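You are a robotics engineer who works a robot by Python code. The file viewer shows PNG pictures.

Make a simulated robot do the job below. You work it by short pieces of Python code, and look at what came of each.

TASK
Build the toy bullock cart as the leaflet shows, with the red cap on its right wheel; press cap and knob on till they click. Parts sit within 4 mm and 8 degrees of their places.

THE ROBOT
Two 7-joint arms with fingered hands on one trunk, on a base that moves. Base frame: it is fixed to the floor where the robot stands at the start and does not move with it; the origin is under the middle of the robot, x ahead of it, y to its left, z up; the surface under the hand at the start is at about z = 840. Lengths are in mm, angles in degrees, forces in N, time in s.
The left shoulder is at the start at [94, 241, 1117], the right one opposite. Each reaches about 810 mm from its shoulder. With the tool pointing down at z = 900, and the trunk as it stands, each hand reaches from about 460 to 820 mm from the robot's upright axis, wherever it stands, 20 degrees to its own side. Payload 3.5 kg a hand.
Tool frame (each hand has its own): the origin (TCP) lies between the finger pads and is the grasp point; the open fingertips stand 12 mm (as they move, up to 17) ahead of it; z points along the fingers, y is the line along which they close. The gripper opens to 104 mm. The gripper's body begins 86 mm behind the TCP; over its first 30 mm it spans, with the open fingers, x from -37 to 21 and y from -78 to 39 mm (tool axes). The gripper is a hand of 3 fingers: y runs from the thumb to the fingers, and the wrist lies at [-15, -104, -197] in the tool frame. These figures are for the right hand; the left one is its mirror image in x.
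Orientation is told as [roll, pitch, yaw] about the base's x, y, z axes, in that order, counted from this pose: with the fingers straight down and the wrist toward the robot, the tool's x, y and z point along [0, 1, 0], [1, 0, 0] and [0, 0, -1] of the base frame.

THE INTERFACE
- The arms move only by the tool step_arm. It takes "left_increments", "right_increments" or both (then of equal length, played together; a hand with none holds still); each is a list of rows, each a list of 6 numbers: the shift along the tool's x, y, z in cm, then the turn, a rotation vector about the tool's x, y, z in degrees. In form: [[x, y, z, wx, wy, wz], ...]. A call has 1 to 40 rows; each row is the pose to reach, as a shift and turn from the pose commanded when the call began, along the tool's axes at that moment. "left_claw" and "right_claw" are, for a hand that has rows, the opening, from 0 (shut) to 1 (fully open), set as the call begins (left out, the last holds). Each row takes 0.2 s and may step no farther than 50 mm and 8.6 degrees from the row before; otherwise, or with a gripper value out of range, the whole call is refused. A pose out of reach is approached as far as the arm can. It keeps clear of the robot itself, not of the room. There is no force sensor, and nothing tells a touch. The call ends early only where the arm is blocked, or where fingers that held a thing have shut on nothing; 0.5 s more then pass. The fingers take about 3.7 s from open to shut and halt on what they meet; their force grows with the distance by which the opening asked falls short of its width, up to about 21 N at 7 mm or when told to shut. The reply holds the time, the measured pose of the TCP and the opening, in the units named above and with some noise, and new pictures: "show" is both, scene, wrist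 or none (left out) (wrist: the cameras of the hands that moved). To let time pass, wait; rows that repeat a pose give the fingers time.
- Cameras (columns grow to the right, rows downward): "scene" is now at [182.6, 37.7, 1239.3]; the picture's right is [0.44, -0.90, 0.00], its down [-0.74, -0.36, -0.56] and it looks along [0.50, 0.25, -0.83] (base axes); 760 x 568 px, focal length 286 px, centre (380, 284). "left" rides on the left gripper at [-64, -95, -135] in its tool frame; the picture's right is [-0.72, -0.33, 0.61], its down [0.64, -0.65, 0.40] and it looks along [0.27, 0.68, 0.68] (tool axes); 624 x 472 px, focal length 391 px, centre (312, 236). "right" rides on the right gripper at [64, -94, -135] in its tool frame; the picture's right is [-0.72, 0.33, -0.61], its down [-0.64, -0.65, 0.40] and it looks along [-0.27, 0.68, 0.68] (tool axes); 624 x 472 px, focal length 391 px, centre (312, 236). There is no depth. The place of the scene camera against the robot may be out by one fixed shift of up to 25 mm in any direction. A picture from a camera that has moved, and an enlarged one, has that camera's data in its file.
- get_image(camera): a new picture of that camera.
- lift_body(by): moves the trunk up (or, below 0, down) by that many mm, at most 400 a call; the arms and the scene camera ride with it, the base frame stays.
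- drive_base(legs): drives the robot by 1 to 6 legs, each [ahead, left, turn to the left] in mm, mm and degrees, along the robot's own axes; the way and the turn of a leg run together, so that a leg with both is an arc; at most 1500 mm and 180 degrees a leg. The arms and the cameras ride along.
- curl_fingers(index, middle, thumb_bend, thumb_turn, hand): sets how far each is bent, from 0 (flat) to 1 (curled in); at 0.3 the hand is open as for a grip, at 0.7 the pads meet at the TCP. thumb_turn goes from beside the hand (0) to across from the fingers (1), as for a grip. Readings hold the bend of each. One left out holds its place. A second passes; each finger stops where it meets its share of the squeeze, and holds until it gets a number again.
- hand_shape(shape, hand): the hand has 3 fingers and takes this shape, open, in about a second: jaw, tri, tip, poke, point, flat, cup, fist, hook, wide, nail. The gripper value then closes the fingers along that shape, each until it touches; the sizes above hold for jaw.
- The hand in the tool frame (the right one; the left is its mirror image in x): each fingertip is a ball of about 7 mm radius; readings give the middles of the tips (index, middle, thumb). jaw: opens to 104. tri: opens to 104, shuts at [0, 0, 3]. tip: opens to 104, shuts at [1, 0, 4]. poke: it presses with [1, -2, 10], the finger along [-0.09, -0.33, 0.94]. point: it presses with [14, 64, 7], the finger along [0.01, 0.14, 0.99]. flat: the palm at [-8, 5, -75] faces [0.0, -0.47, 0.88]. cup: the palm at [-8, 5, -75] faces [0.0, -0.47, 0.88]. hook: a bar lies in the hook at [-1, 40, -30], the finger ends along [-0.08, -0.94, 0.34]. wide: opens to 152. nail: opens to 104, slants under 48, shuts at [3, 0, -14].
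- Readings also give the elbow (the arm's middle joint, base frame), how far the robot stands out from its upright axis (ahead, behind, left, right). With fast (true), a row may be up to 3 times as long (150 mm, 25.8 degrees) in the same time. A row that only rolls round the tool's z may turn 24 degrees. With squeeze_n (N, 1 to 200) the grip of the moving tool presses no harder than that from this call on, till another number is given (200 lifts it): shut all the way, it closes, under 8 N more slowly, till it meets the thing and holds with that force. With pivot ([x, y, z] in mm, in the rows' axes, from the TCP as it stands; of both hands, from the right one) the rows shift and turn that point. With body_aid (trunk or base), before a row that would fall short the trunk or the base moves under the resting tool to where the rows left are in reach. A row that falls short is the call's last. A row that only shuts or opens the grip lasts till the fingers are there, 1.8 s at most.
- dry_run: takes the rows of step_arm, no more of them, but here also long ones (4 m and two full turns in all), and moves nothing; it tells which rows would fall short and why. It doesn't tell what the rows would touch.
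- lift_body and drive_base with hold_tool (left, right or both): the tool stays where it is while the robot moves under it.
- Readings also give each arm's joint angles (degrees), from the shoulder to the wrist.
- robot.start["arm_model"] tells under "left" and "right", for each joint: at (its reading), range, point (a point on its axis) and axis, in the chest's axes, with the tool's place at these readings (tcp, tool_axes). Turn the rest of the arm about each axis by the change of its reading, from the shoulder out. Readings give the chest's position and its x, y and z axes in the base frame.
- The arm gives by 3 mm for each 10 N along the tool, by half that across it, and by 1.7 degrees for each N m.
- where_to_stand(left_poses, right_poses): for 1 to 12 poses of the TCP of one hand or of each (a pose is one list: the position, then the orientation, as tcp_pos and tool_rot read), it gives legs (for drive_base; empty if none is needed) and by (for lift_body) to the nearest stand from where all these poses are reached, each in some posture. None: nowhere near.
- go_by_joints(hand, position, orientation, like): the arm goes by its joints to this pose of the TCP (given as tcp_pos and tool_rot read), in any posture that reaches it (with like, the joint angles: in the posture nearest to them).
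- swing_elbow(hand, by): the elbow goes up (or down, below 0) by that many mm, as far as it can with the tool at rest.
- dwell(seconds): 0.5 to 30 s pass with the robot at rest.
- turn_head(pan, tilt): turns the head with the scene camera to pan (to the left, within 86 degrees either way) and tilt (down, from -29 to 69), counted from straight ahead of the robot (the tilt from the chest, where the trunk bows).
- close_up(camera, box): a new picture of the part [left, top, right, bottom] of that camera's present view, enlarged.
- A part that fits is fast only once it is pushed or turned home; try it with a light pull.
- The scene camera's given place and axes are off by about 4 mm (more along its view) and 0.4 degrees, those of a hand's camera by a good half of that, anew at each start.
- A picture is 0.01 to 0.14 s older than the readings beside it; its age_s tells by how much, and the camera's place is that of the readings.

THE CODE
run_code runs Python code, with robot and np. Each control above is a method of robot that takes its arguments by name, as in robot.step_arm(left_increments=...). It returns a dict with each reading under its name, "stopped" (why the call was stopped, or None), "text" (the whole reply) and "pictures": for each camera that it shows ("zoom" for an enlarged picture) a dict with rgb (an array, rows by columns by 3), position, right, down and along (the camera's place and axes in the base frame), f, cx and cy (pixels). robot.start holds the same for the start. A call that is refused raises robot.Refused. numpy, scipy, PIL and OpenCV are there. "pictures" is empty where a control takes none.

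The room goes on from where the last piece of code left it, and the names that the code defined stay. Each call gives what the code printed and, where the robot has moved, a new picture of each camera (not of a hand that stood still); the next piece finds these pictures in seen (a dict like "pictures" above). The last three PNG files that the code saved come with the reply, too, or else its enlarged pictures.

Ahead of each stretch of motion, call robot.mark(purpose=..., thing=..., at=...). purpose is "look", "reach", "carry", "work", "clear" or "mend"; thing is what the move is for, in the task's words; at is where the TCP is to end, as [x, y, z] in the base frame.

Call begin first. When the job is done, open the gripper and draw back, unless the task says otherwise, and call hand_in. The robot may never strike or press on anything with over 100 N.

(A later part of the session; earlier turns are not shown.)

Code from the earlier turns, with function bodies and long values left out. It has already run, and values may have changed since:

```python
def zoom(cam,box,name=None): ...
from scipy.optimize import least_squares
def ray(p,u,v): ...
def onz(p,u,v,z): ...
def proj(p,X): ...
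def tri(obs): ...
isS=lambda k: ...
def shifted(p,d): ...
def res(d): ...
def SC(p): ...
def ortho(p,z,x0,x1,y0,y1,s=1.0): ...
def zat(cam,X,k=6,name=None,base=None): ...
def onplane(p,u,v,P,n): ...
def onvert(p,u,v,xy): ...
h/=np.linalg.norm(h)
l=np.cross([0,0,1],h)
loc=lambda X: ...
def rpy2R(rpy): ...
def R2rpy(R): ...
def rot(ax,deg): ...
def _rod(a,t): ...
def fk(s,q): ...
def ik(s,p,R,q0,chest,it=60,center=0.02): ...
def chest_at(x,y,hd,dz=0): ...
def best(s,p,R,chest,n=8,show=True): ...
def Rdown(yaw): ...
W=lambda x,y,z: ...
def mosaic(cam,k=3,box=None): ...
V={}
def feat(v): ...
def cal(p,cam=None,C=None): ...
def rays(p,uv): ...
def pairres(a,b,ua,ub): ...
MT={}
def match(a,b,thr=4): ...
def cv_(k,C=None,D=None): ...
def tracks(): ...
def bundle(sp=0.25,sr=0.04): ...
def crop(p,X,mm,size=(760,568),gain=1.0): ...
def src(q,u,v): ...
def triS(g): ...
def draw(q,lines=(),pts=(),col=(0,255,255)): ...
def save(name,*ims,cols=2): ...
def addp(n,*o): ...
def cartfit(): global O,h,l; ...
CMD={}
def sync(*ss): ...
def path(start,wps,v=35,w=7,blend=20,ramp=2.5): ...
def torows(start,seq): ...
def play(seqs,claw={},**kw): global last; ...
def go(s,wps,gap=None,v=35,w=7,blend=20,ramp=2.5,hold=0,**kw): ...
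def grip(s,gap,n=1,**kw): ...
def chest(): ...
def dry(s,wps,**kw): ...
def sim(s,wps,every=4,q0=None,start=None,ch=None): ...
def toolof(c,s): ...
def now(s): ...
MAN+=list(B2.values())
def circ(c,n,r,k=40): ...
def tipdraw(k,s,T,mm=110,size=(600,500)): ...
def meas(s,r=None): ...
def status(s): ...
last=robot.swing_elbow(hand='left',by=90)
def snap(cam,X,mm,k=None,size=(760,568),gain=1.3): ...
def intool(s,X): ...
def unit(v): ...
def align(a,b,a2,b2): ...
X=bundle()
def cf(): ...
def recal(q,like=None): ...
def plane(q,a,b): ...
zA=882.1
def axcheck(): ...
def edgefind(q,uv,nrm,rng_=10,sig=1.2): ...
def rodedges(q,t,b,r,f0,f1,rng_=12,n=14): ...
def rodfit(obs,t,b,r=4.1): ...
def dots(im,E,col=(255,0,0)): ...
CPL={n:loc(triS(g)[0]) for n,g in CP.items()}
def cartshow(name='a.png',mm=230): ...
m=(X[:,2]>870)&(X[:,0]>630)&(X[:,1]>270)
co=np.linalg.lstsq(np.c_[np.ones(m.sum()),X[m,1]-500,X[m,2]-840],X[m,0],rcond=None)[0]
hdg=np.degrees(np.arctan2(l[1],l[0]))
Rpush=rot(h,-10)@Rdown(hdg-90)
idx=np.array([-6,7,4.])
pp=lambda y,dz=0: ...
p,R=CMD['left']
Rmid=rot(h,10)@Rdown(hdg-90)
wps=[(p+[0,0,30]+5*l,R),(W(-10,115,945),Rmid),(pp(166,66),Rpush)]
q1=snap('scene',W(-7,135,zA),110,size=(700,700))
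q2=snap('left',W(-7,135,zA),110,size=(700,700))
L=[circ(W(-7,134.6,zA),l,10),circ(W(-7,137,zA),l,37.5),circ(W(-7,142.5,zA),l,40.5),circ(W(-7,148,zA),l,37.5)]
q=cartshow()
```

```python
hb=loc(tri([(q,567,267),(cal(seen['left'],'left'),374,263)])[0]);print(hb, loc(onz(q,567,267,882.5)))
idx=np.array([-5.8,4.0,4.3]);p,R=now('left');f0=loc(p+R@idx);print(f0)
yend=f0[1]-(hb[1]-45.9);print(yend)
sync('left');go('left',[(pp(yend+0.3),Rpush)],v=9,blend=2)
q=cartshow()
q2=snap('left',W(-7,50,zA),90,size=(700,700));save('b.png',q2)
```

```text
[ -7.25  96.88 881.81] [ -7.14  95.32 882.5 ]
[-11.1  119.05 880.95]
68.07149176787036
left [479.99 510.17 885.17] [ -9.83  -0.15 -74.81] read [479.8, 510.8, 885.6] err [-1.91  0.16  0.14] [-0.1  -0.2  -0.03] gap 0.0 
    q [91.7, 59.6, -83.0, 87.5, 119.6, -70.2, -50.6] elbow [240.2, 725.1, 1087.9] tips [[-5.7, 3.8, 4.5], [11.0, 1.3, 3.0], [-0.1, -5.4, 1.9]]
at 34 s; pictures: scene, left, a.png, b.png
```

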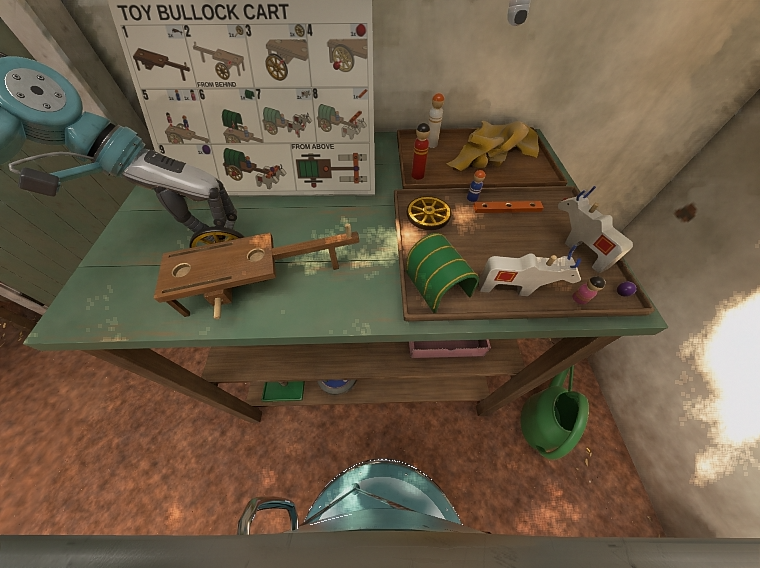

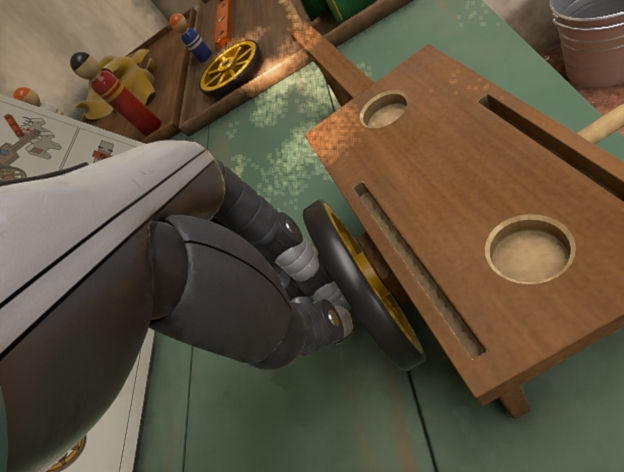

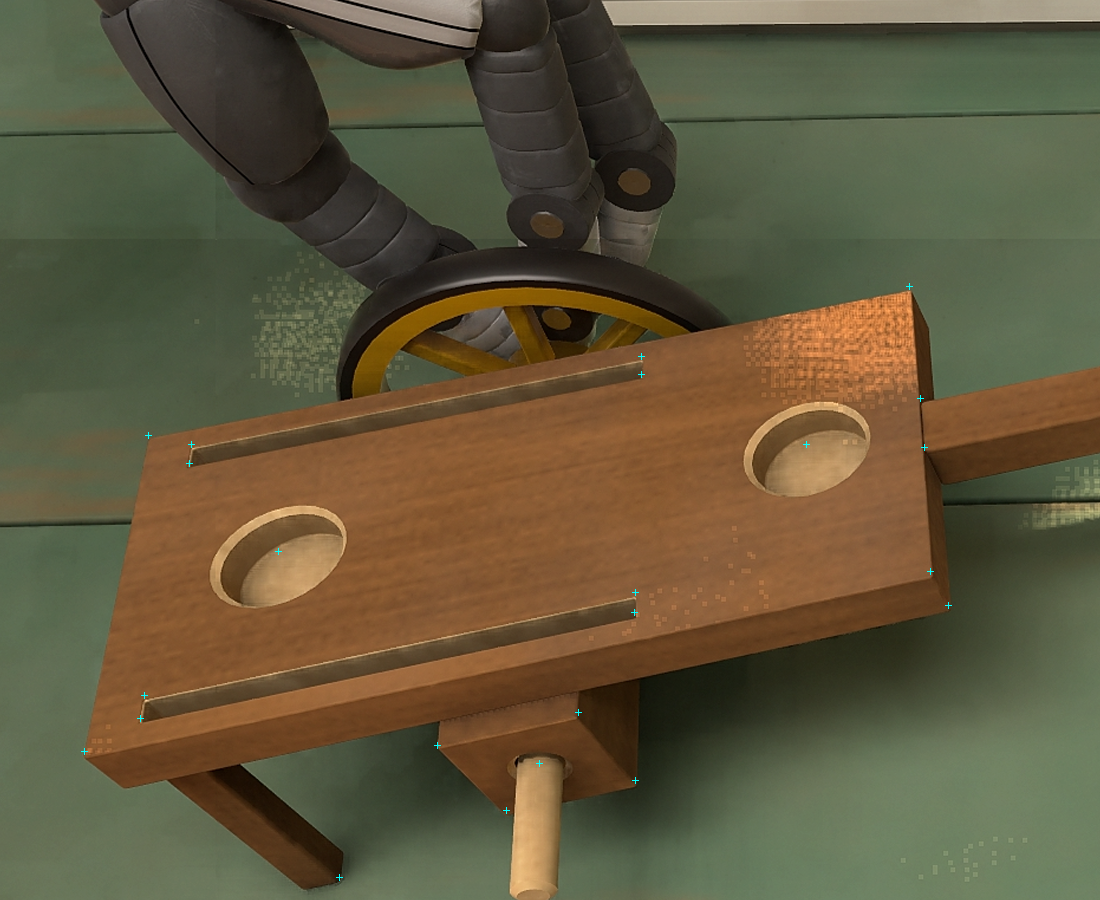

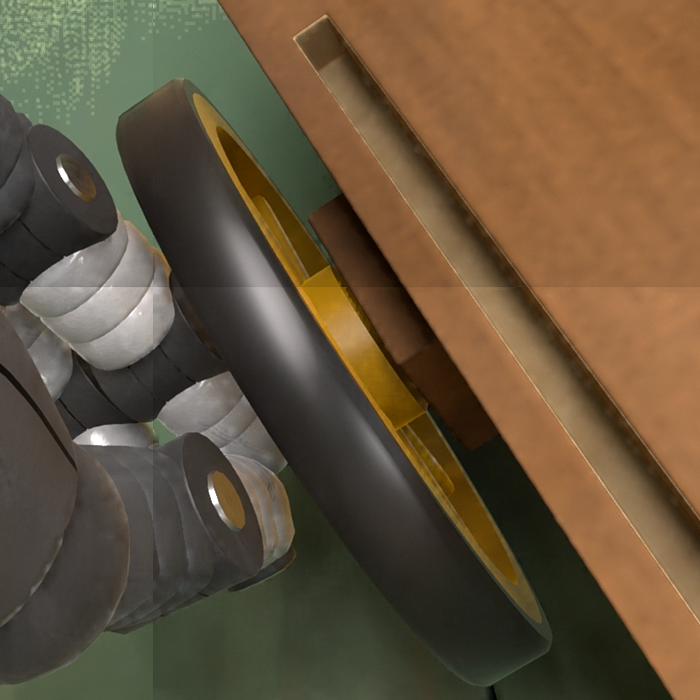

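```python
X=bundle();cf()
sync('right')
def Rhor(psi=0): return rot(l,psi)@rot([0,0,1],hdg)@rot([0,1,0],-90)@Rdown(90)
for psi in(-20,0,20):
    print('psi',psi,Rhor(psi)[:,1])
    wps=[([574,156,920],Rdown(60)),([500,280,1010],rot([0,1,0],-30)@Rdown(85)),(W(0,-95,960),Rhor(psi)),(W(-7,-95,zA),Rhor(psi))]
    dry('right',wps);best('right',*wps[-1],chest(),n=4)
qs=[crop(k,[574,156,860],110,(500,450),1.3) for k in('s0','s1','l0','r1')];save('a.png',*qs)
```

```text
tracks 1593 median 0.17705975656339812
scene [ -5.34   5.51 -12.23   2.15  -0.48   1.96   0.14  -0.3    0.06] +- [0.87 0.83 2.27 0.86 1.24 2.01 0.06 0.05 0.05]
left [ 0.    0.    0.   -1.35  1.57 -2.41  0.11  0.04 -0.2 ] +- [0.   0.   0.   0.3  0.39 0.38 0.05 0.04 0.04]
right [ 0.    0.    0.   -1.12 -0.09  4.99  0.02 -0.1   0.  ] +- [0.   0.   0.   0.65 0.79 0.48 0.09 0.09 0.07]
  l0 [-0.18 -0.16  0.15 -0.02  0.01 -0.  ] 462 0.21
  l1 [ 0.06  0.23 -0.12  0.04  0.01  0.  ] 593 0.21
  l2 [ 0.05 -0.22  0.02  0.   -0.02 -0.04] 113 0.42
  l3 [-0.1   0.29 -0.09  0.01  0.02  0.03] 81 0.38
  l4 [ 0.23  0.06 -0.27  0.02  0.03  0.04] 80 0.31
  l5 [-0.08 -0.21  0.35 -0.06 -0.01 -0.01] 52 0.64
  r0 [ 0.17  0.04  0.05  0.01 -0.03 -0.01] 59 0.2
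  r1 [-0.15 -0.04 -0.08 -0.01  0.03  0.01] 312 0.29
  s0 [ 0.03  0.03 -0.03 -0.   -0.01 -0.  ] 515 0.22
  s1 [ 0.03  0.05  0.11  0.    0.01 -0.01] 1145 0.13
  s2 [-0.03 -0.06 -0.1   0.   -0.01  0.  ] 403 0.09
  s3 [-0.03 -0.02  0.02 -0.   -0.    0.01] 58 0.12
tilt 0.407620713320372
[412.71 479.64 906.52] 15.242757207463121
RL [-77.15  39.57 906.16] [0.14, 0.19, 0.08, 0.11]
FR [ 77.14 -39.8  906.99] [0.34, 0.34]
FRb [ 77.4  -40.37 896.37] [0.18, 0.18]
sLRo [-68.05  34.41 906.25] [0.19, 0.19, 0.27, 0.07]
sLRi [-67.96  29.35 906.12] [0.14, 0.22, 0.16, 0.13]
sLFo [ 21.3   34.24 907.01] [0.26, 0.18, 0.13, 0.13]
sLFi [ 21.32  29.2  906.86] [0.05, 0.15, 0.16, 0.07]
hR [-47.26  -0.42 906.75] [0.03, 0.01, 0.03]
hF [ 54.61  -0.42 907.38] [0.1, 0.11, 0.05]
ah [ -7.13 -46.15 881.64] [0.07, 0.05, 0.07]
foot [-66.68 -34.11 841.5 ] [0.05, 0.05]
psi -20 [-0.25  0.91 -0.34]
29 rows: right hand would fall short: row 23, 24, 25, 26, 27, 28, 29 (row 23: the arm would meet the robot's body; short by 14.0 mm and 4.0 degrees; the last pose is in reach with the trunk moved by 100.0 mm; with body_aid the robot looks for a place from which the rows are in reach)
right fingertips at the last pose, as now bent (base frame): [[306.0, 512.0, 857.0], [305.0, 518.0, 872.0], [333.0, 407.0, 902.0]]
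    right margin 18 [ 41.  -5. -92. 110. -32. -63. -48.] elbow [207.  56. 855.] wrist [153. 320. 932.]
psi 0 [-0.26  0.96  0.  ]
28 rows: right hand would fall short: row 22, 23, 24, 25, 26, 27, 28 (row 22: the arm would meet the robot's body; short by 13.0 mm and 3.0 degrees; the last pose is in reach with the trunk moved by 50.0 mm; with body_aid the robot looks for a place from which the rows are in reach)
right fingertips at the last pose, as now bent (base frame): [[304.0, 517.0, 876.0], [305.0, 518.0, 893.0], [334.0, 404.0, 882.0]]
    right margin 21 [ 38.  -2. -93. 107. -49. -50. -21.] elbow [194.  36. 845.] wrist [156. 309. 897.]
    right margin 0 [ -21.  -23.  -50.  107. -152.   20.   25.] elbow [-65. 138. 880.] wrist [156. 309. 897.]
psi 20 [-0.25  0.91  0.34]
28 rows: right hand would fall short: row 22, 23, 24, 25, 26, 27, 28 (row 22: the arm would meet the robot's body; short by 19.0 mm and 5.0 degrees; the last pose is in reach with the trunk moved by 50.0 mm; with body_aid the robot looks for a place from which the rows are in reach)
right fingertips at the last pose, as now bent (base frame): [[305.0, 516.0, 896.0], [307.0, 511.0, 913.0], [333.0, 407.0, 862.0]]
    right margin 22 [ 29.  -1. -88. 101. -76. -40.  12.] elbow [156.  32. 829.] wrist [156. 310. 861.]
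    right margin 11 [  -6.  -12.  -58.  101.   17.    2. -113.] elbow [ -9.  85. 835.] wrist [156. 310. 861.]
    right margin 10 [ -8. -13. -56. 101. -53.   2. -44.] elbow [-17.  91. 839.] wrist [156. 310. 861.]
at 34 s; pictures: scene, a.png
```

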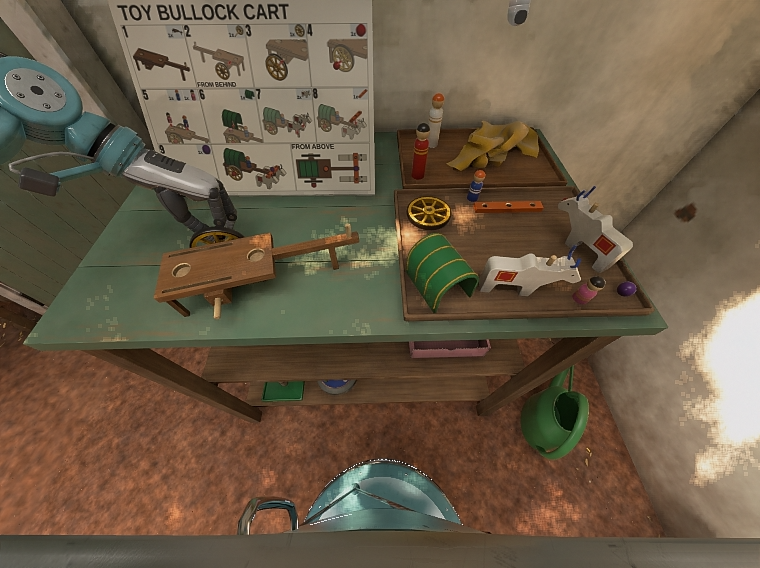

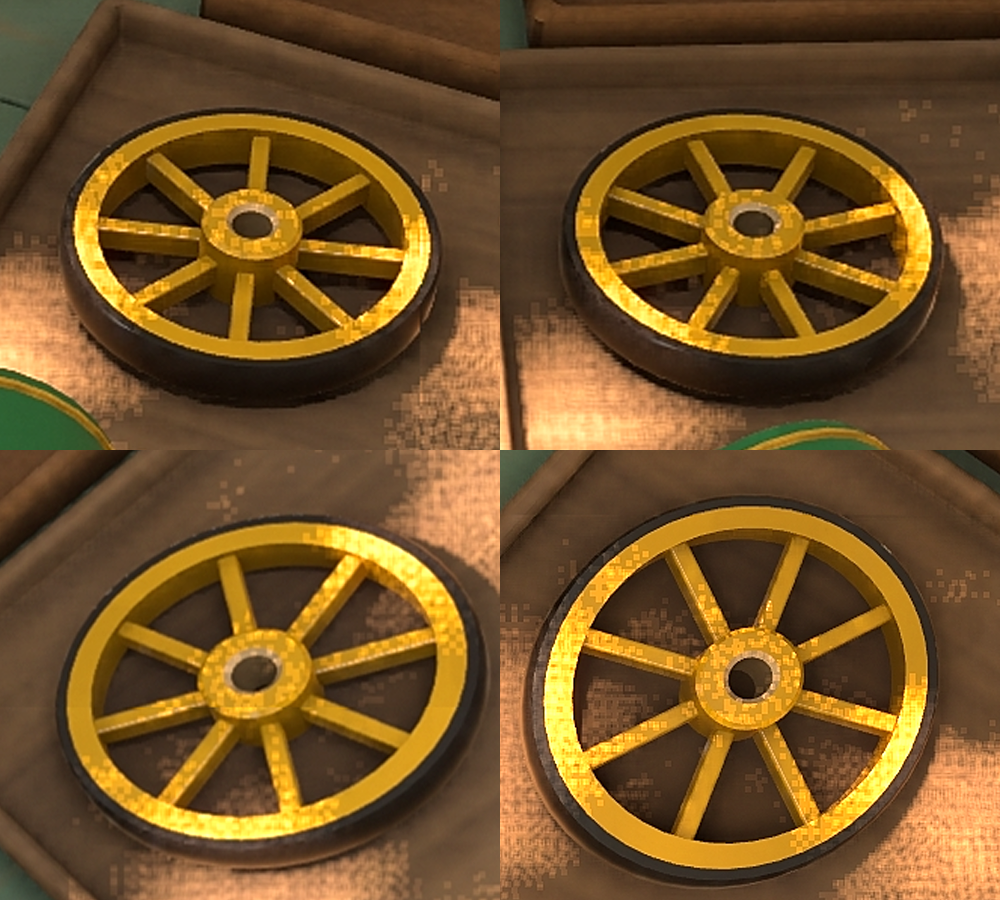

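```python
WH=[src(qs[0],253,220),src(qs[1],254,220),src(qs[2],253,222),src(qs[3],250,228)];wh,e=triS(WH);print(wh,e)
zA=881.7
def dry_at(s,wps,dx,dy,dh=0):
    b=np.array([last['robot x, y, heading'][0],last['robot x, y, heading'][1],0]);Rz=rot([0,0,1],-dh)
    w2=[(b+Rz@(np.array(p)-b-[dx,dy,0]),Rz@R) for p,R in wps];q=path(CMD[s],w2)
    if len(q)>40:q=[q[int(i)] for i in np.linspace(0,len(q)-1,40)]
    print((dx,dy,dh),len(q),robot.dry_run(**{s+'_increments':torows(CMD[s],q)})['text'].split('\n')[0][:230])
for d in [(-40,0),(-60,0),(-80,0),(-100,0)]:
    for psi in (0,15):
        dry_at('right',[([574,156,920],Rdown(45)),([500,280,1010],rot([0,1,0],-30)@Rdown(80)),(W(0,-110,960),Rhor(psi)),(W(-7,-105,zA),Rhor(psi))],*d)
    dry_at('right',[([596,-114,960],Rdown(45)),([596,-114,858],Rdown(45))],*d)
```

```text
[572.91 155.54 862.36] [0.38, 0.01, 0.1, 0.3]
(-40, 0, 0) 28 right hand would fall short: row 23, 24, 25, 26, 27, 28 (row 23: the arm would meet the robot's body; short by 15.0 mm and 3.0 degrees; the last pose is in reach with the trunk moved by 50.0 mm; with body_aid the robot looks for a
(-40, 0, 0) 27 right hand would fall short: row 22, 23, 24, 25, 26, 27 (row 22: the arm would meet the robot's body; short by 11.0 mm and 3.0 degrees; another posture of the arm reaches the last pose; with body_aid the robot looks for a place fr
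(-40, 0, 0) 15 every row is in reach
(-60, 0, 0) 28 right hand would fall short: row 24, 25, 26, 27, 28 (row 24: the arm would meet the robot's body; short by 11.0 mm and 3.0 degrees; another posture of the arm reaches the last pose; with body_aid the robot looks for a place from w
(-60, 0, 0) 27 right hand would fall short: row 23, 24, 25 (row 23: the arm would meet the robot's body; short by 6.0 mm and 1.0 degrees; another posture of the arm reaches the last pose; with body_aid the robot looks for a place from which the 
(-60, 0, 0) 15 every row is in reach
(-80, 0, 0) 28 every row is in reach
(-80, 0, 0) 28 every row is in reach
(-80, 0, 0) 15 right hand would fall short: row 14, 15 (row 14: the arm is stretched; short by 11.0 mm and 0.0 degrees; the last pose is in reach with the trunk moved by -150.0 mm; with body_aid the robot looks for a place from which the rows ar
(-100, 0, 0) 28 every row is in reach
(-100, 0, 0) 28 every row is in reach
(-100, 0, 0) 15 right hand would fall short: row 11, 12, 13, 14, 15 (row 11: the arm is stretched; short by 21.0 mm and 2.0 degrees; the last pose is in reach with the trunk moved by -50.0 mm; with body_aid the robot looks for a place from which
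at 34 s; pictures: scene
```

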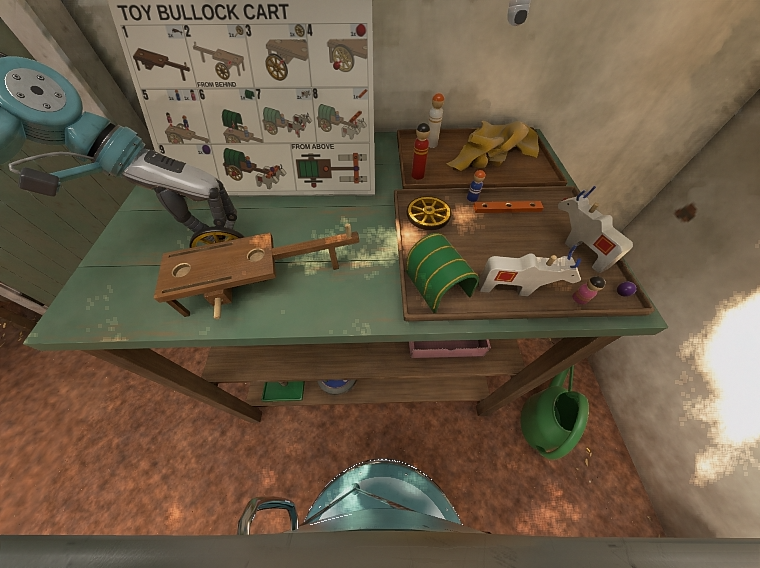

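```python
for d in [(-80,0),(-85,-15)]:
    for yw in(20,30): dry_at('right',[([596,-114,960],Rdown(yw)),([596,-114,856],Rdown(yw))],*d)
    dry_at('right',[([573,156,920],Rdown(30)),([573,156,856],Rdown(30)),([573,156,930],Rdown(30)),([500,280,1010],rot([0,1,0],-30)@Rdown(70)),(W(0,-110,960),Rhor(0)),(W(-7,-105,zA),Rhor(0)),(W(-7,-55,zA),Rhor(0))],*d)
    dry_at('left',[CMD['left']],*d)
```

```text
(-80, 0, 0) 15 every row is in reach
(-80, 0, 0) 15 every row is in reach
(-80, 0, 0) 34 every row is in reach
(-80, 0, 0) 5 every row is in reach
(-85, -15, 0) 15 every row is in reach
(-85, -15, 0) 15 every row is in reach
(-85, -15, 0) 34 every row is in reach
(-85, -15, 0) 5 every row is in reach
at 34 s; pictures: scene
```

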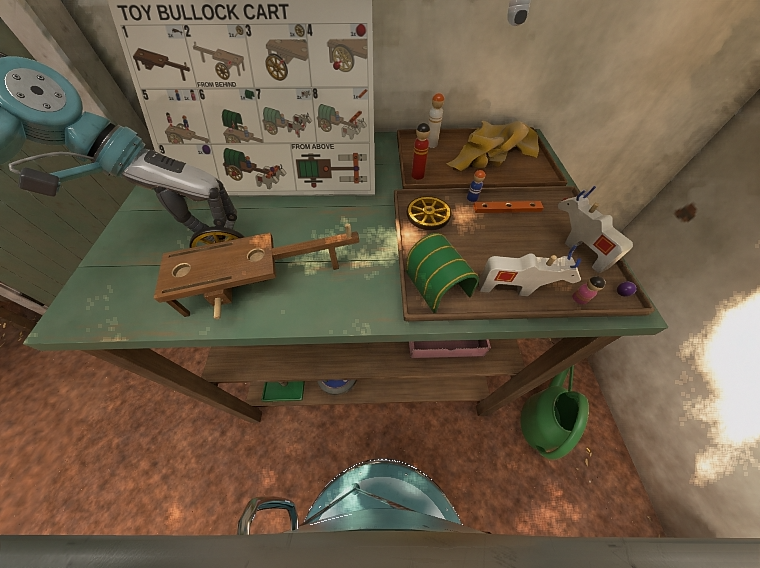

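```python
Rw=Rdown(40);pw=np.r_[wh[:2],858.2]+1.2*Rw[:,0]
robot.mark(purpose='reach',thing='right wheel',at=[float(a) for a in pw])
before=now('left')
last=robot.drive_base(legs=[[-85,-5,0]],hold_tool='left');print(last['stopped'],last['robot x, y, heading']);print(now('left')[0]-before[0])
sync()
go('right',[(pw+[-10,0,90],Rw),(pw+[0,0,30],Rw)])
```

```text
None [-111.1, 236.6, -0.1]
[ 3.31  0.88 -0.43]
right [570.43 156.52 888.27] [-0.16  0.13 39.85] read [570.1, 154.0, 888.7] err [-1.71  0.06  0.07] [-0.21 -0.01 -0.15] gap 103.8 
    q [84.0, 17.1, -59.8, 62.1, 64.2, -65.7, -2.8] elbow [266.8, -70.1, 1041.1] tips [[6.1, 58.1, 3.0], [-11.1, 59.5, 3.3], [0.2, -59.5, 2.5]]
at 40 s; pictures: scene, right
```

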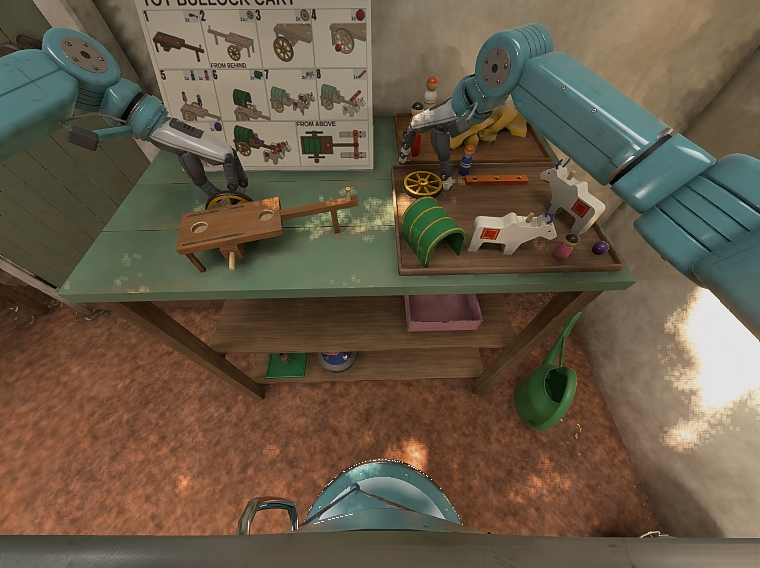

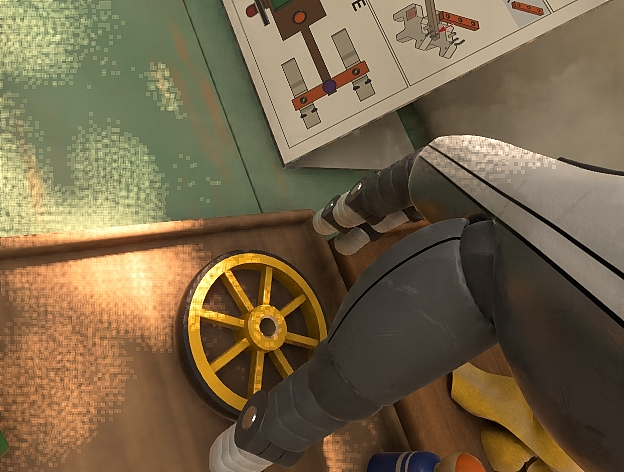

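```python
V['r2']=mosaic('right',3,[0,0,600,472]);V['s4']=mosaic('scene',4,[130,0,640,310])
for a in ['s1','l0','l1','r1','s4']: print(a,match(a,'r2'),end=';')
for a in ['s0','s1','l1']: print(a,match(a,'s4'),end=';')
# drop matches on things that have moved since (cart, axle)
for (a,b),(ua,ub) in list(MT.items()):
    if b in('s4',):
        _,P=pairres(cal(V[a]),cal(V[b]),ua,ub);ok=~((P[:,1]>260)&(P[:,0]<600)&(P[:,2]>846));MT[a,b]=(ua[ok],ub[ok])
MAN.append(WH)
X=bundle();cf();wh,e=triS(WH);print(wh,e)
T=now('right');q=crop('r2',wh,110,(700,700),1.2);save('a.png',draw(q,[circ(wh,[0,0,1],5.8),circ(wh-[0,0,2.5],[0,0,1],38.5)]))
save('b.png',tipdraw('r2','right',T,170),tipdraw('s4','right',T,150))
```

```text
s1 84;l0 68;l1 45;r1 41;s4 78;s0 365;s1 1205;l1 319;tracks 2113 median 0.172680330797649
scene [ -5.79   4.91 -11.96   1.92  -0.7    1.54   0.06  -0.32   0.08] +- [0.81 0.78 2.3  0.81 1.31 2.   0.05 0.04 0.04]
left [ 0.    0.    0.   -1.11  1.57 -2.92  0.09  0.06 -0.19] +- [0.   0.   0.   0.29 0.37 0.36 0.05 0.04 0.04]
right [ 0.    0.    0.   -0.14  2.21  4.58  0.15 -0.07  0.1 ] +- [0.   0.   0.   0.37 0.48 0.37 0.06 0.05 0.05]
  l0 [-0.26 -0.18  0.24 -0.01 -0.   -0.  ] 474 0.24
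  l1 [-0.03  0.37  0.02  0.06  0.    0.01] 691 0.22
  l2 [ 0.03 -0.25  0.01  0.   -0.01 -0.04] 113 0.43
  l3 [-0.12  0.22 -0.15  0.01  0.03  0.03] 81 0.34
  l4 [ 0.18 -0.1  -0.38  0.01  0.05  0.02] 80 0.35
  l5 [-0.1  -0.24  0.29 -0.06 -0.   -0.02] 52 0.7
  r0 [ 0.12  0.09 -0.01  0.01 -0.01  0.01] 59 0.21
  r1 [-0.24  0.4  -0.23  0.03  0.05  0.06] 322 0.34
  r2 [ 0.42 -0.33  0.21 -0.   -0.06 -0.07] 106 0.51
  s0 [ 0.02  0.03 -0.05  0.01 -0.01 -0.01] 579 0.22
  s1 [ 0.02  0.06  0.09 -0.    0.01 -0.  ] 1541 0.12
  s2 [-0.03 -0.05 -0.12 -0.   -0.01  0.01] 402 0.09
  s3 [-0.03  0.    0.03 -0.   -0.    0.01] 58 0.13
  s4 [ 0.   -0.03  0.04  0.    0.   -0.  ] 962 0.12
tilt 0.35671159063085606
[412.07 479.69 906.54] 15.253610678318957
RL [-77.26  39.67 906.14] [0.17, 0.18, 0.17, 0.17]
FR [ 77.25 -39.95 907.12] [0.33, 0.33]
FRb [ 77.5  -40.52 896.48] [0.19, 0.19]
sLRo [-68.17  34.51 906.2 ] [0.19, 0.22, 0.34, 0.14]
sLRi [-68.08  29.45 906.08] [0.1, 0.24, 0.23, 0.14]
sLFo [ 21.27  34.36 906.85] [0.3, 0.22, 0.23, 0.21]
sLFi [ 21.29  29.31 906.71] [0.04, 0.19, 0.1, 0.07]
hR [-47.28  -0.46 906.86] [0.02, 0.0, 0.02]
hF [ 54.67  -0.45 907.4 ] [0.09, 0.1, 0.04]
ah [ -7.15 -46.25 881.73] [0.09, 0.06, 0.11]
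foot [-66.83 -34.21 841.52] [0.06, 0.06]
[572.41 155.16 862.04] [0.33, 0.06, 0.13, 0.16]
at 40 s; pictures: a.png, b.png
```

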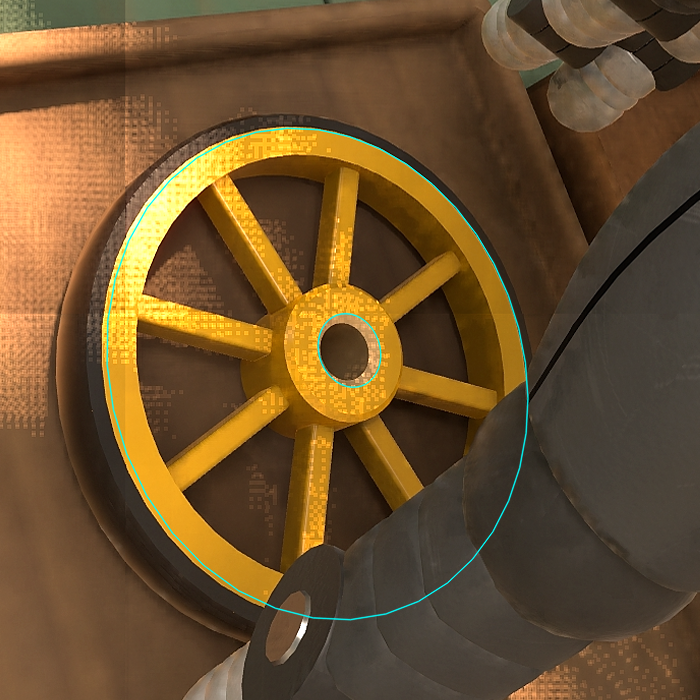

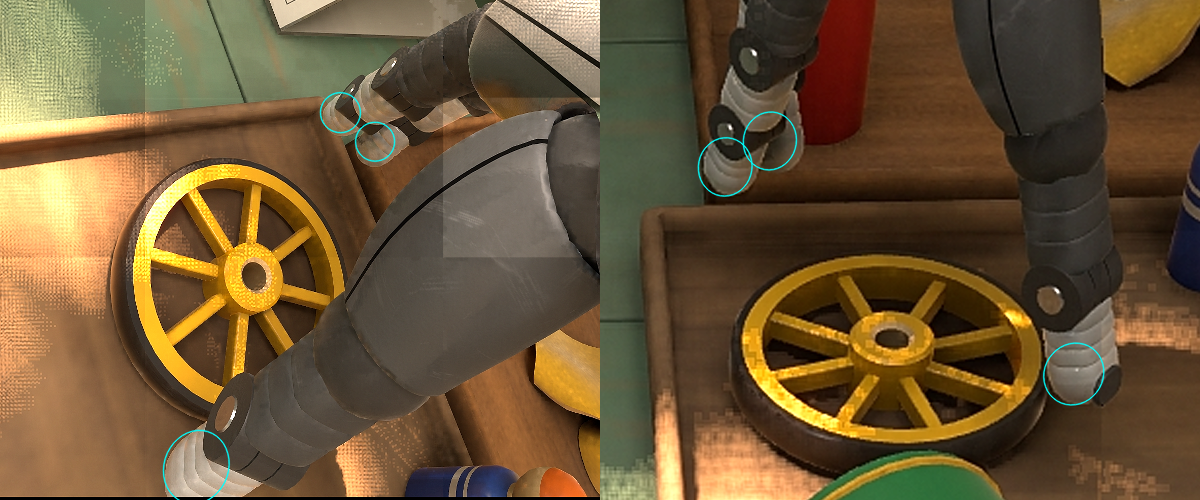

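```python
pw=np.r_[wh[:2],858.2]+1.5*Rw[:,0]
sync('right');go('right',[(pw,Rw)],gap=96,v=12)
d=intool('right',wh);print(d)
if abs(d[1])<2.5 and abs(d[2]+3.8)<1.6: grip('right',0,squeeze_n=10)
```

```text
right [572.97 155.02 858.1 ] [ 0.18 -0.24 40.37] read [572.9, 153.4, 857.1] err [ 1.52 -1.3  -0.1 ] [ 0.29 -0.07  0.37] gap 95.9 
    q [81.1, 16.6, -59.8, 59.9, 63.9, -62.2, -5.4] elbow [261.7, -67.4, 1021.4] tips [[6.1, 55.4, 3.9], [-11.6, 54.9, 4.3], [0.0, -55.8, 2.1]]
[ 0.49 -0.32 -3.94]
right [573.   154.83 857.93] [ 0.18 -0.26 40.36] read [572.9, 153.3, 856.9] err [ 1.55 -1.48 -0.27] [ 0.3  -0.08  0.36] gap 77.6 
    q [81.0, 16.6, -59.8, 59.9, 63.9, -62.2, -5.4] elbow [261.7, -67.4, 1021.4] tips [[5.8, 46.7, 4.3], [-11.5, 46.8, 4.0], [-0.7, -46.5, 2.6]]
at 43 s; pictures: scene, right
```

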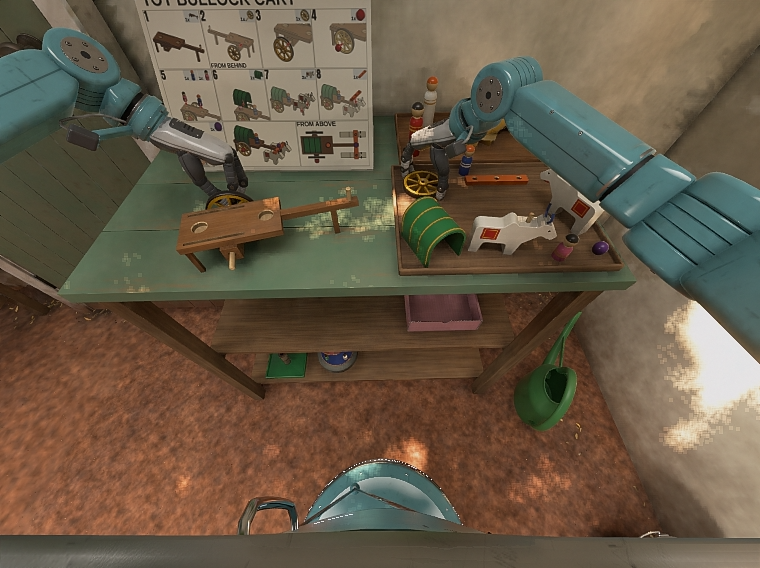

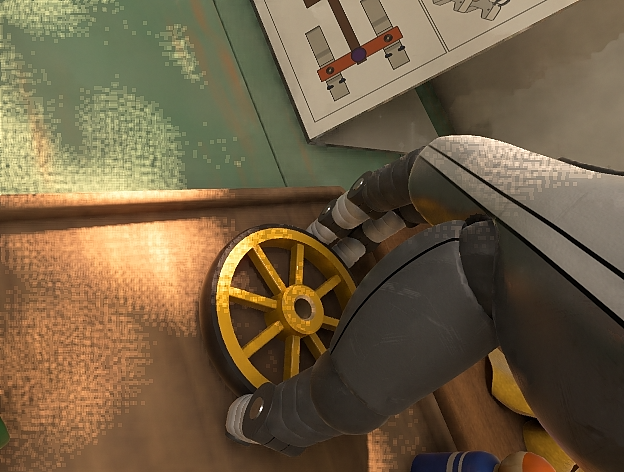

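```python
robot.mark(purpose='carry',thing='right wheel',at=[float(a) for a in W(-7,-59,zA)])
sync();p,R=CMD['right'];Rh=Rhor(0)
wps=[(p+[0,0,70],R),([490,280,1005],rot([0,1,0],-30)@Rdown(72)),(W(0,-104,955),Rh),(W(-7,-98,zA+6),Rh)]
dry('right',wps)
qr=path(CMD['right'],wps,blend=30,ramp=3.5);ql=path(CMD['left'],[(before[0]+0.4*l,Rpush)],v=1)
play({'right':qr,'left':ql})
```

```text
22 rows: every row is in reach
right fingertips at the last pose, as now bent (base frame): [[308.0, 507.0, 881.0], [308.0, 507.0, 898.0], [331.0, 417.0, 887.0]]
right [316.45 462.6  886.39] [-89.62  -0.05 105.34] read [316.1, 461.6, 885.5] err [ 0.77  1.93 -1.31] [-0.05  0.38  0.11] gap 75.8 
    q [57.5, -1.5, -95.9, 100.1, -40.8, -50.3, -5.1] elbow [191.9, 31.6, 905.5] tips [[5.8, 46.7, 4.3], [-11.5, 46.8, 4.0], [-0.7, -46.5, 2.6]]
left [478.91 510.02 884.73] [-10.     0.23 -74.69] read [479.5, 510.2, 884.9] err [-1.47 -0.25 -0.44] [0.22 0.06 0.09] gap 0.0 
    q [93.1, 42.3, -80.3, 56.2, 119.4, -80.0, -61.7] elbow [220.1, 660.7, 1081.1] tips [[-5.7, 3.8, 4.5], [11.0, 1.3, 3.0], [-0.1, -5.4, 1.9]]
at 48 s; pictures: scene, right
```

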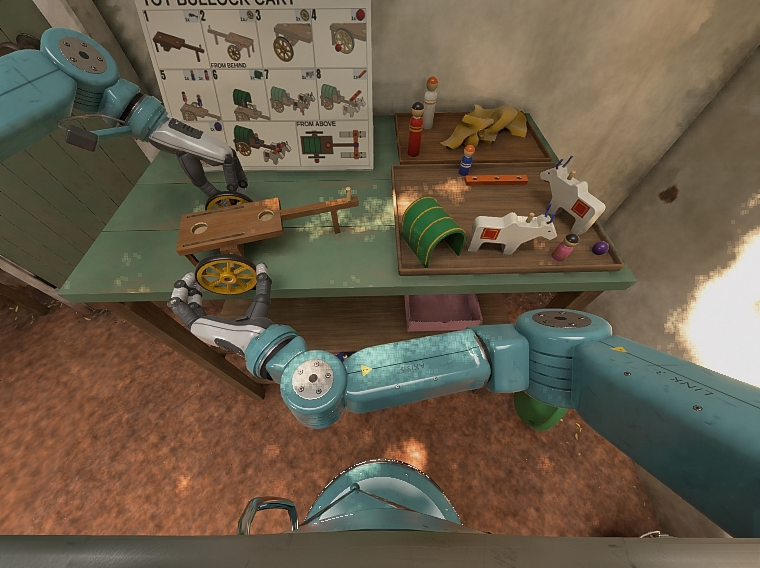

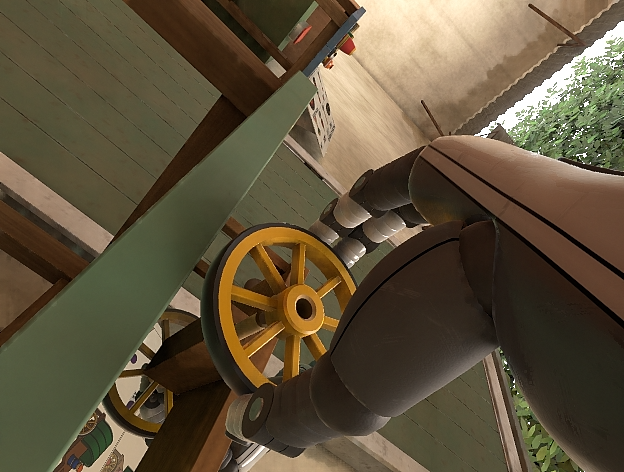

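```python
def circfit(qs,circles,c,n,rng_=8,its=3,free=(0,1,2,3,4)):
    # circles: (offset along n, radius); returns centre, axis
    c=np.array(c,float);n=unit(n)
    for it in range(its):
        obs=[]
        for q in qs:
            for off,r in circles:
                P=circ(c+off*n,n,r,61);uv=proj(q,P);tg=np.roll(uv[:-1],-1,0)-np.roll(uv[:-1],1,0);tg/=np.linalg.norm(tg,axis=1,keepdims=True)
                e,g=edgefind(q,uv[:-1],tg[:,::-1]*[1,-1],max(3,rng_/(it+1)));ok=g>np.percentile(g,25);obs.append((q,off,r,e[ok]))
        e1=unit(np.cross(n,[.3,.2,.9]));e2=np.cross(n,e1)
        def un(y):
            x=np.zeros(5);x[list(free)]=y;return c+x[:3],unit(n+(x[3]*e1+x[4]*e2)/40)
        def f(x):
            C_,N=un(x);o=[]
            for q,off,r,e in obs:
                d=rays(q,e);cc=C_+off*N;P=q['position']+d*(((cc-q['position'])@N)/(d@N))[:,None];o+=list(np.linalg.norm(P-cc,axis=1)-r)
            return np.array(o)
        s=least_squares(f,np.zeros(len(free)),loss='cauchy',f_scale=0.15);c,n=un(s.x)
    print('circ res',np.median(abs(s.fun)).round(3));return c,n
p,R=now('right');c0=p+R@[0.3,0,-3.9];n0=R[:,2]
q1=snap('scene',c0+15*l,130,size=(800,800),gain=1.6);q2=snap('right',c0,110,size=(800,800),gain=1.8);q3=snap('left',W(-7,-70,zA),70,size=(800,800),gain=1.3)
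WC=[(0,5.8),(2.5,38.5),(2.5,32.2)]
c1,n1=circfit([q1,q2],WC[:2],c0,n0);print(loc(c1),n1@h,n1[2],intool('right',c1),R.T@n1)
L=[circ(c1+o*n1,n1,r) for o,r in WC]+[circ(W(-7.1,-75,zA),l,4.0)]
save('a.png',draw(q1,L),draw(q2,L));save('b.png',draw(q3,L,[W(*v) for v in CPL.values()]))
```

```text
circ res 0.19
[  -8.46 -101.54  886.33] -0.010549459476353931 -0.022049285721969902 [ 0.1  -0.19 -4.79] [0.02 0.01 1.  ]
at 48 s; pictures: a.png, b.png
```

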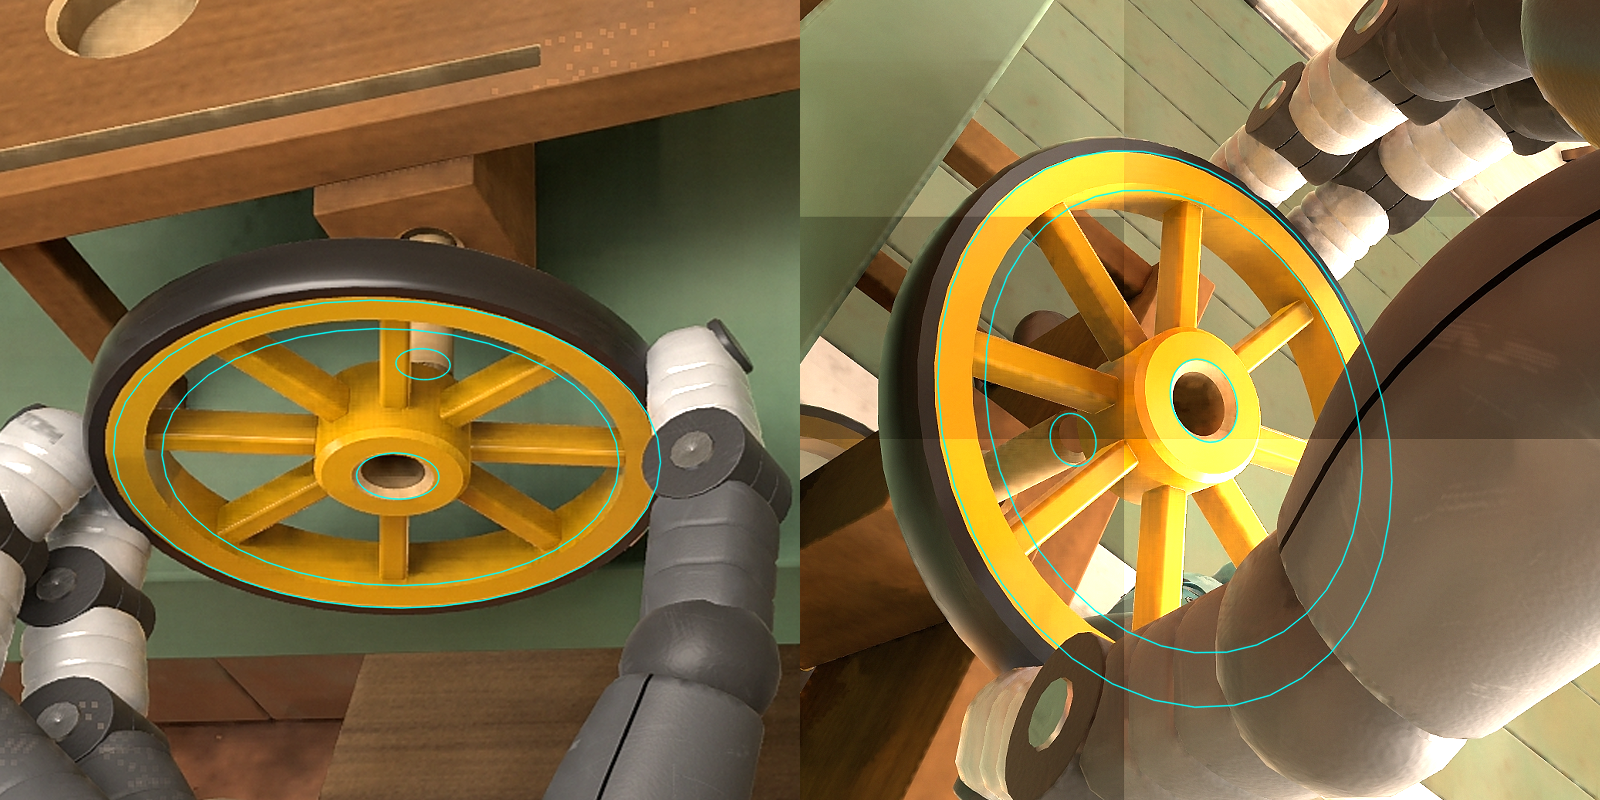

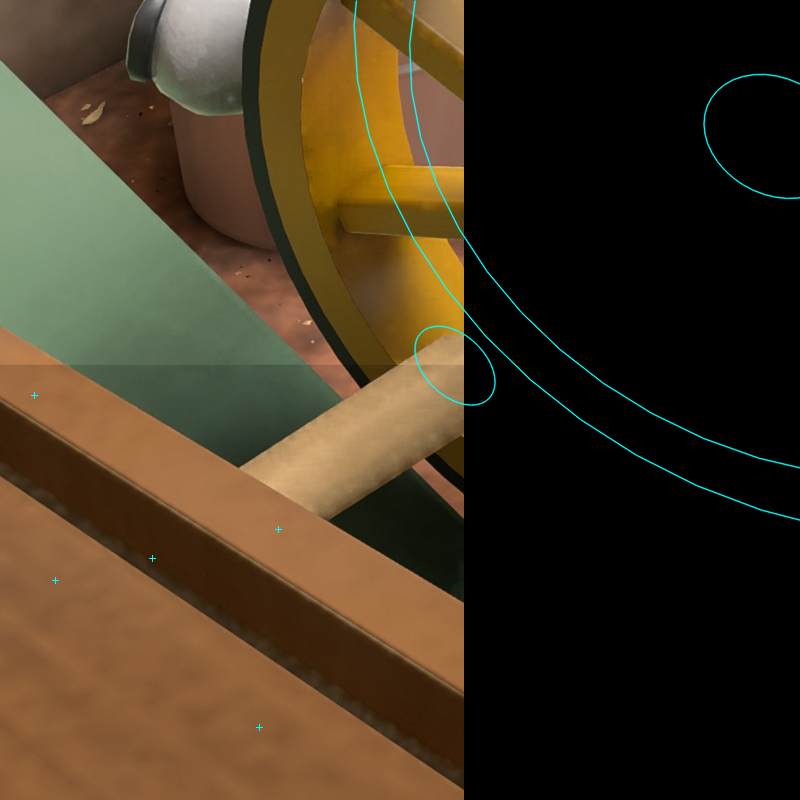

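```python
tp=W(-7.1,-76,zA)
a1=snap('scene',W(-7,-85,884),55,size=(700,700),gain=1.5);a2=snap('right',W(-7,-88,884),55,size=(700,700),gain=2.0)
L=[circ(c1,n1,5.8),circ(tp,l,4.0),circ(tp+10*l,l,4.0)]
save('a.png',draw(a1,L),draw(a2,L));save('b.png',a1,a2)
```

```text
at 48 s; pictures: a.png, b.png
```

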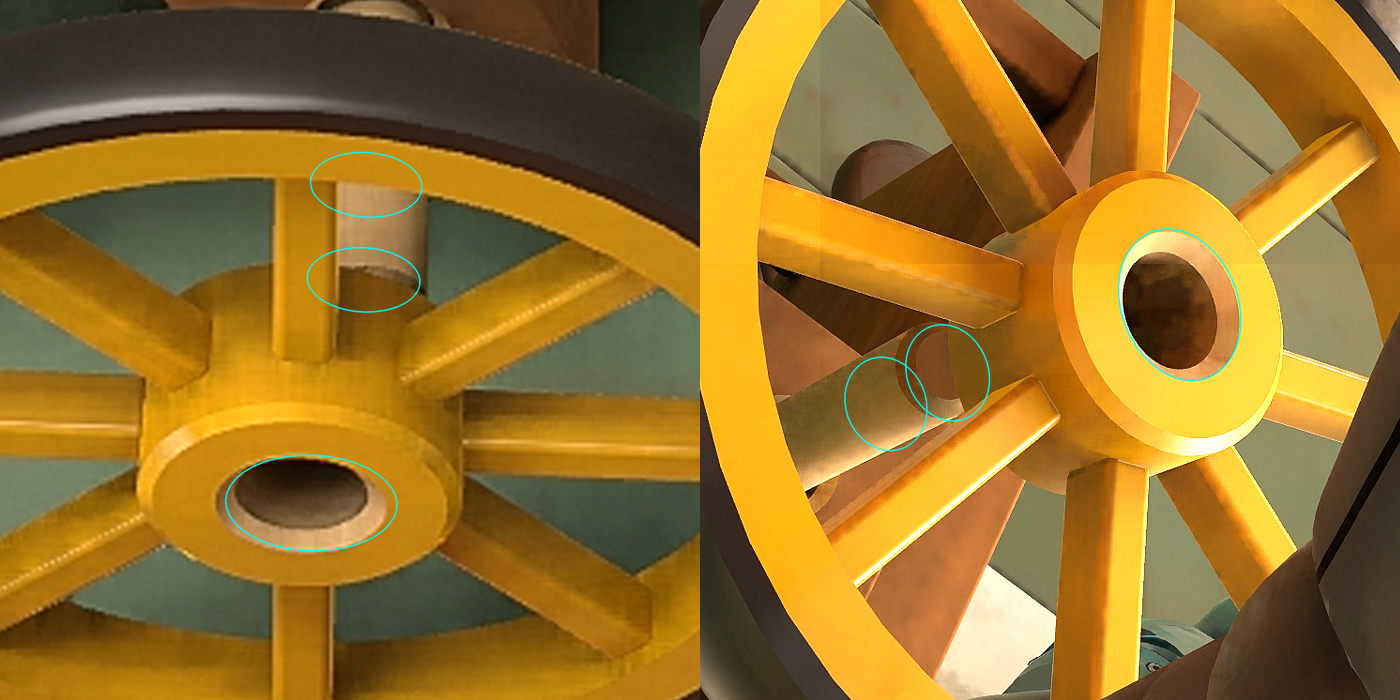

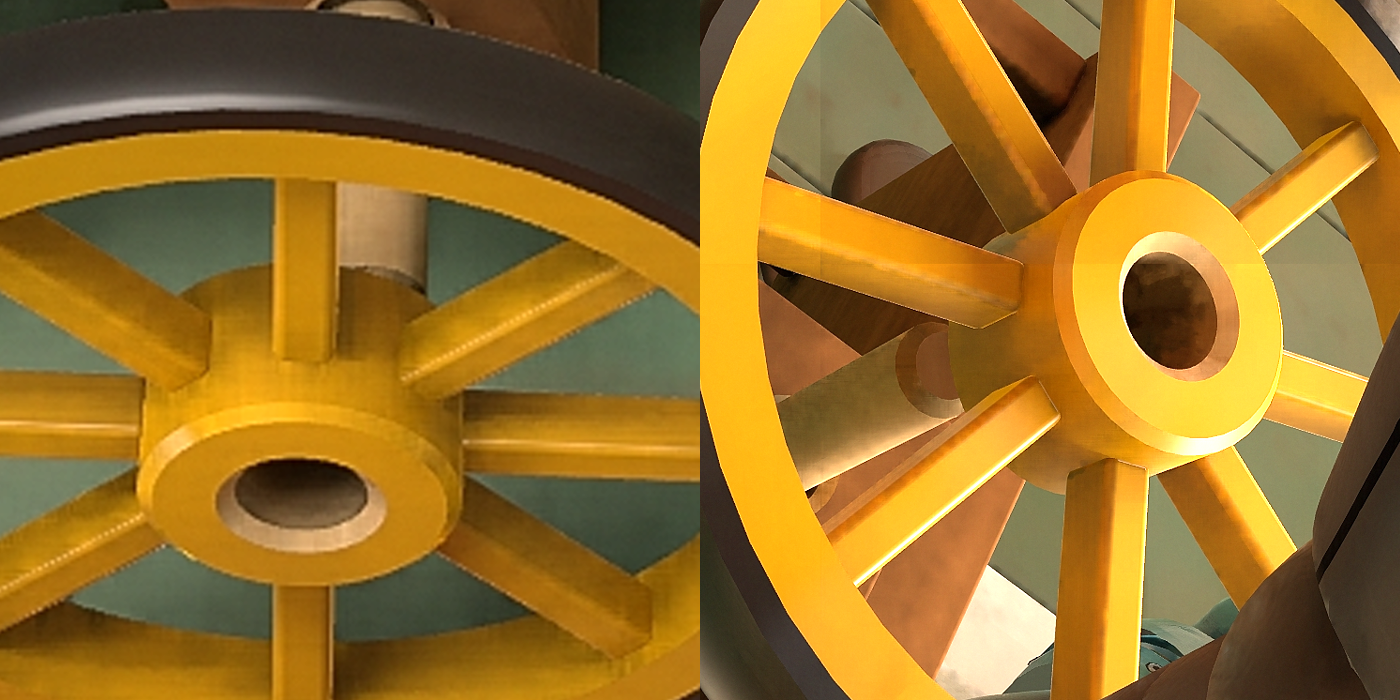

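```python
hc,e1=tri([(a1,301,504),(a2,479,306)]);tp,e2=tri([(a1,370,297),(a2,238,369)]);print(loc(hc),e1,loc(tp),e2)
p,R=now('right');n_t=unit([0.012,0.005,1]);hc_t=R.T@(hc-p);hf_t=hc_t+16*n_t
Rwi=align(n_t,l,[0,1,0],-h);tl=loc(tp)
pwf=lambda y: W(tl[0],y,tl[2]+0.3)-Rwi@hf_t
sync('right');go('right',[(pwf(tl[1]-4),Rwi)],v=4,w=2)
p,R=now('right');print('front of hub',loc(p+R@hf_t))
```

```text
[  -8.9  -101.25  886.47] [0.39, 0.39] [ -6.78 -76.68 880.57] [0.36, 0.36]
right [321.65 462.12 880.7 ] [-90.4    0.16 104.97] read [321.1, 460.4, 881.9] err [ 0.23  0.38 -0.18] [-0.22  0.23 -0.  ] gap 75.3 
    q [57.0, -1.4, -96.0, 98.7, -43.0, -49.6, -3.9] elbow [189.5, 29.8, 903.8] tips [[5.8, 46.7, 4.3], [-11.5, 46.8, 4.0], [-0.4, -45.8, 2.7]]
front of hub [ -7.09 -80.35 880.63]
at 49 s; pictures: scene, right
```

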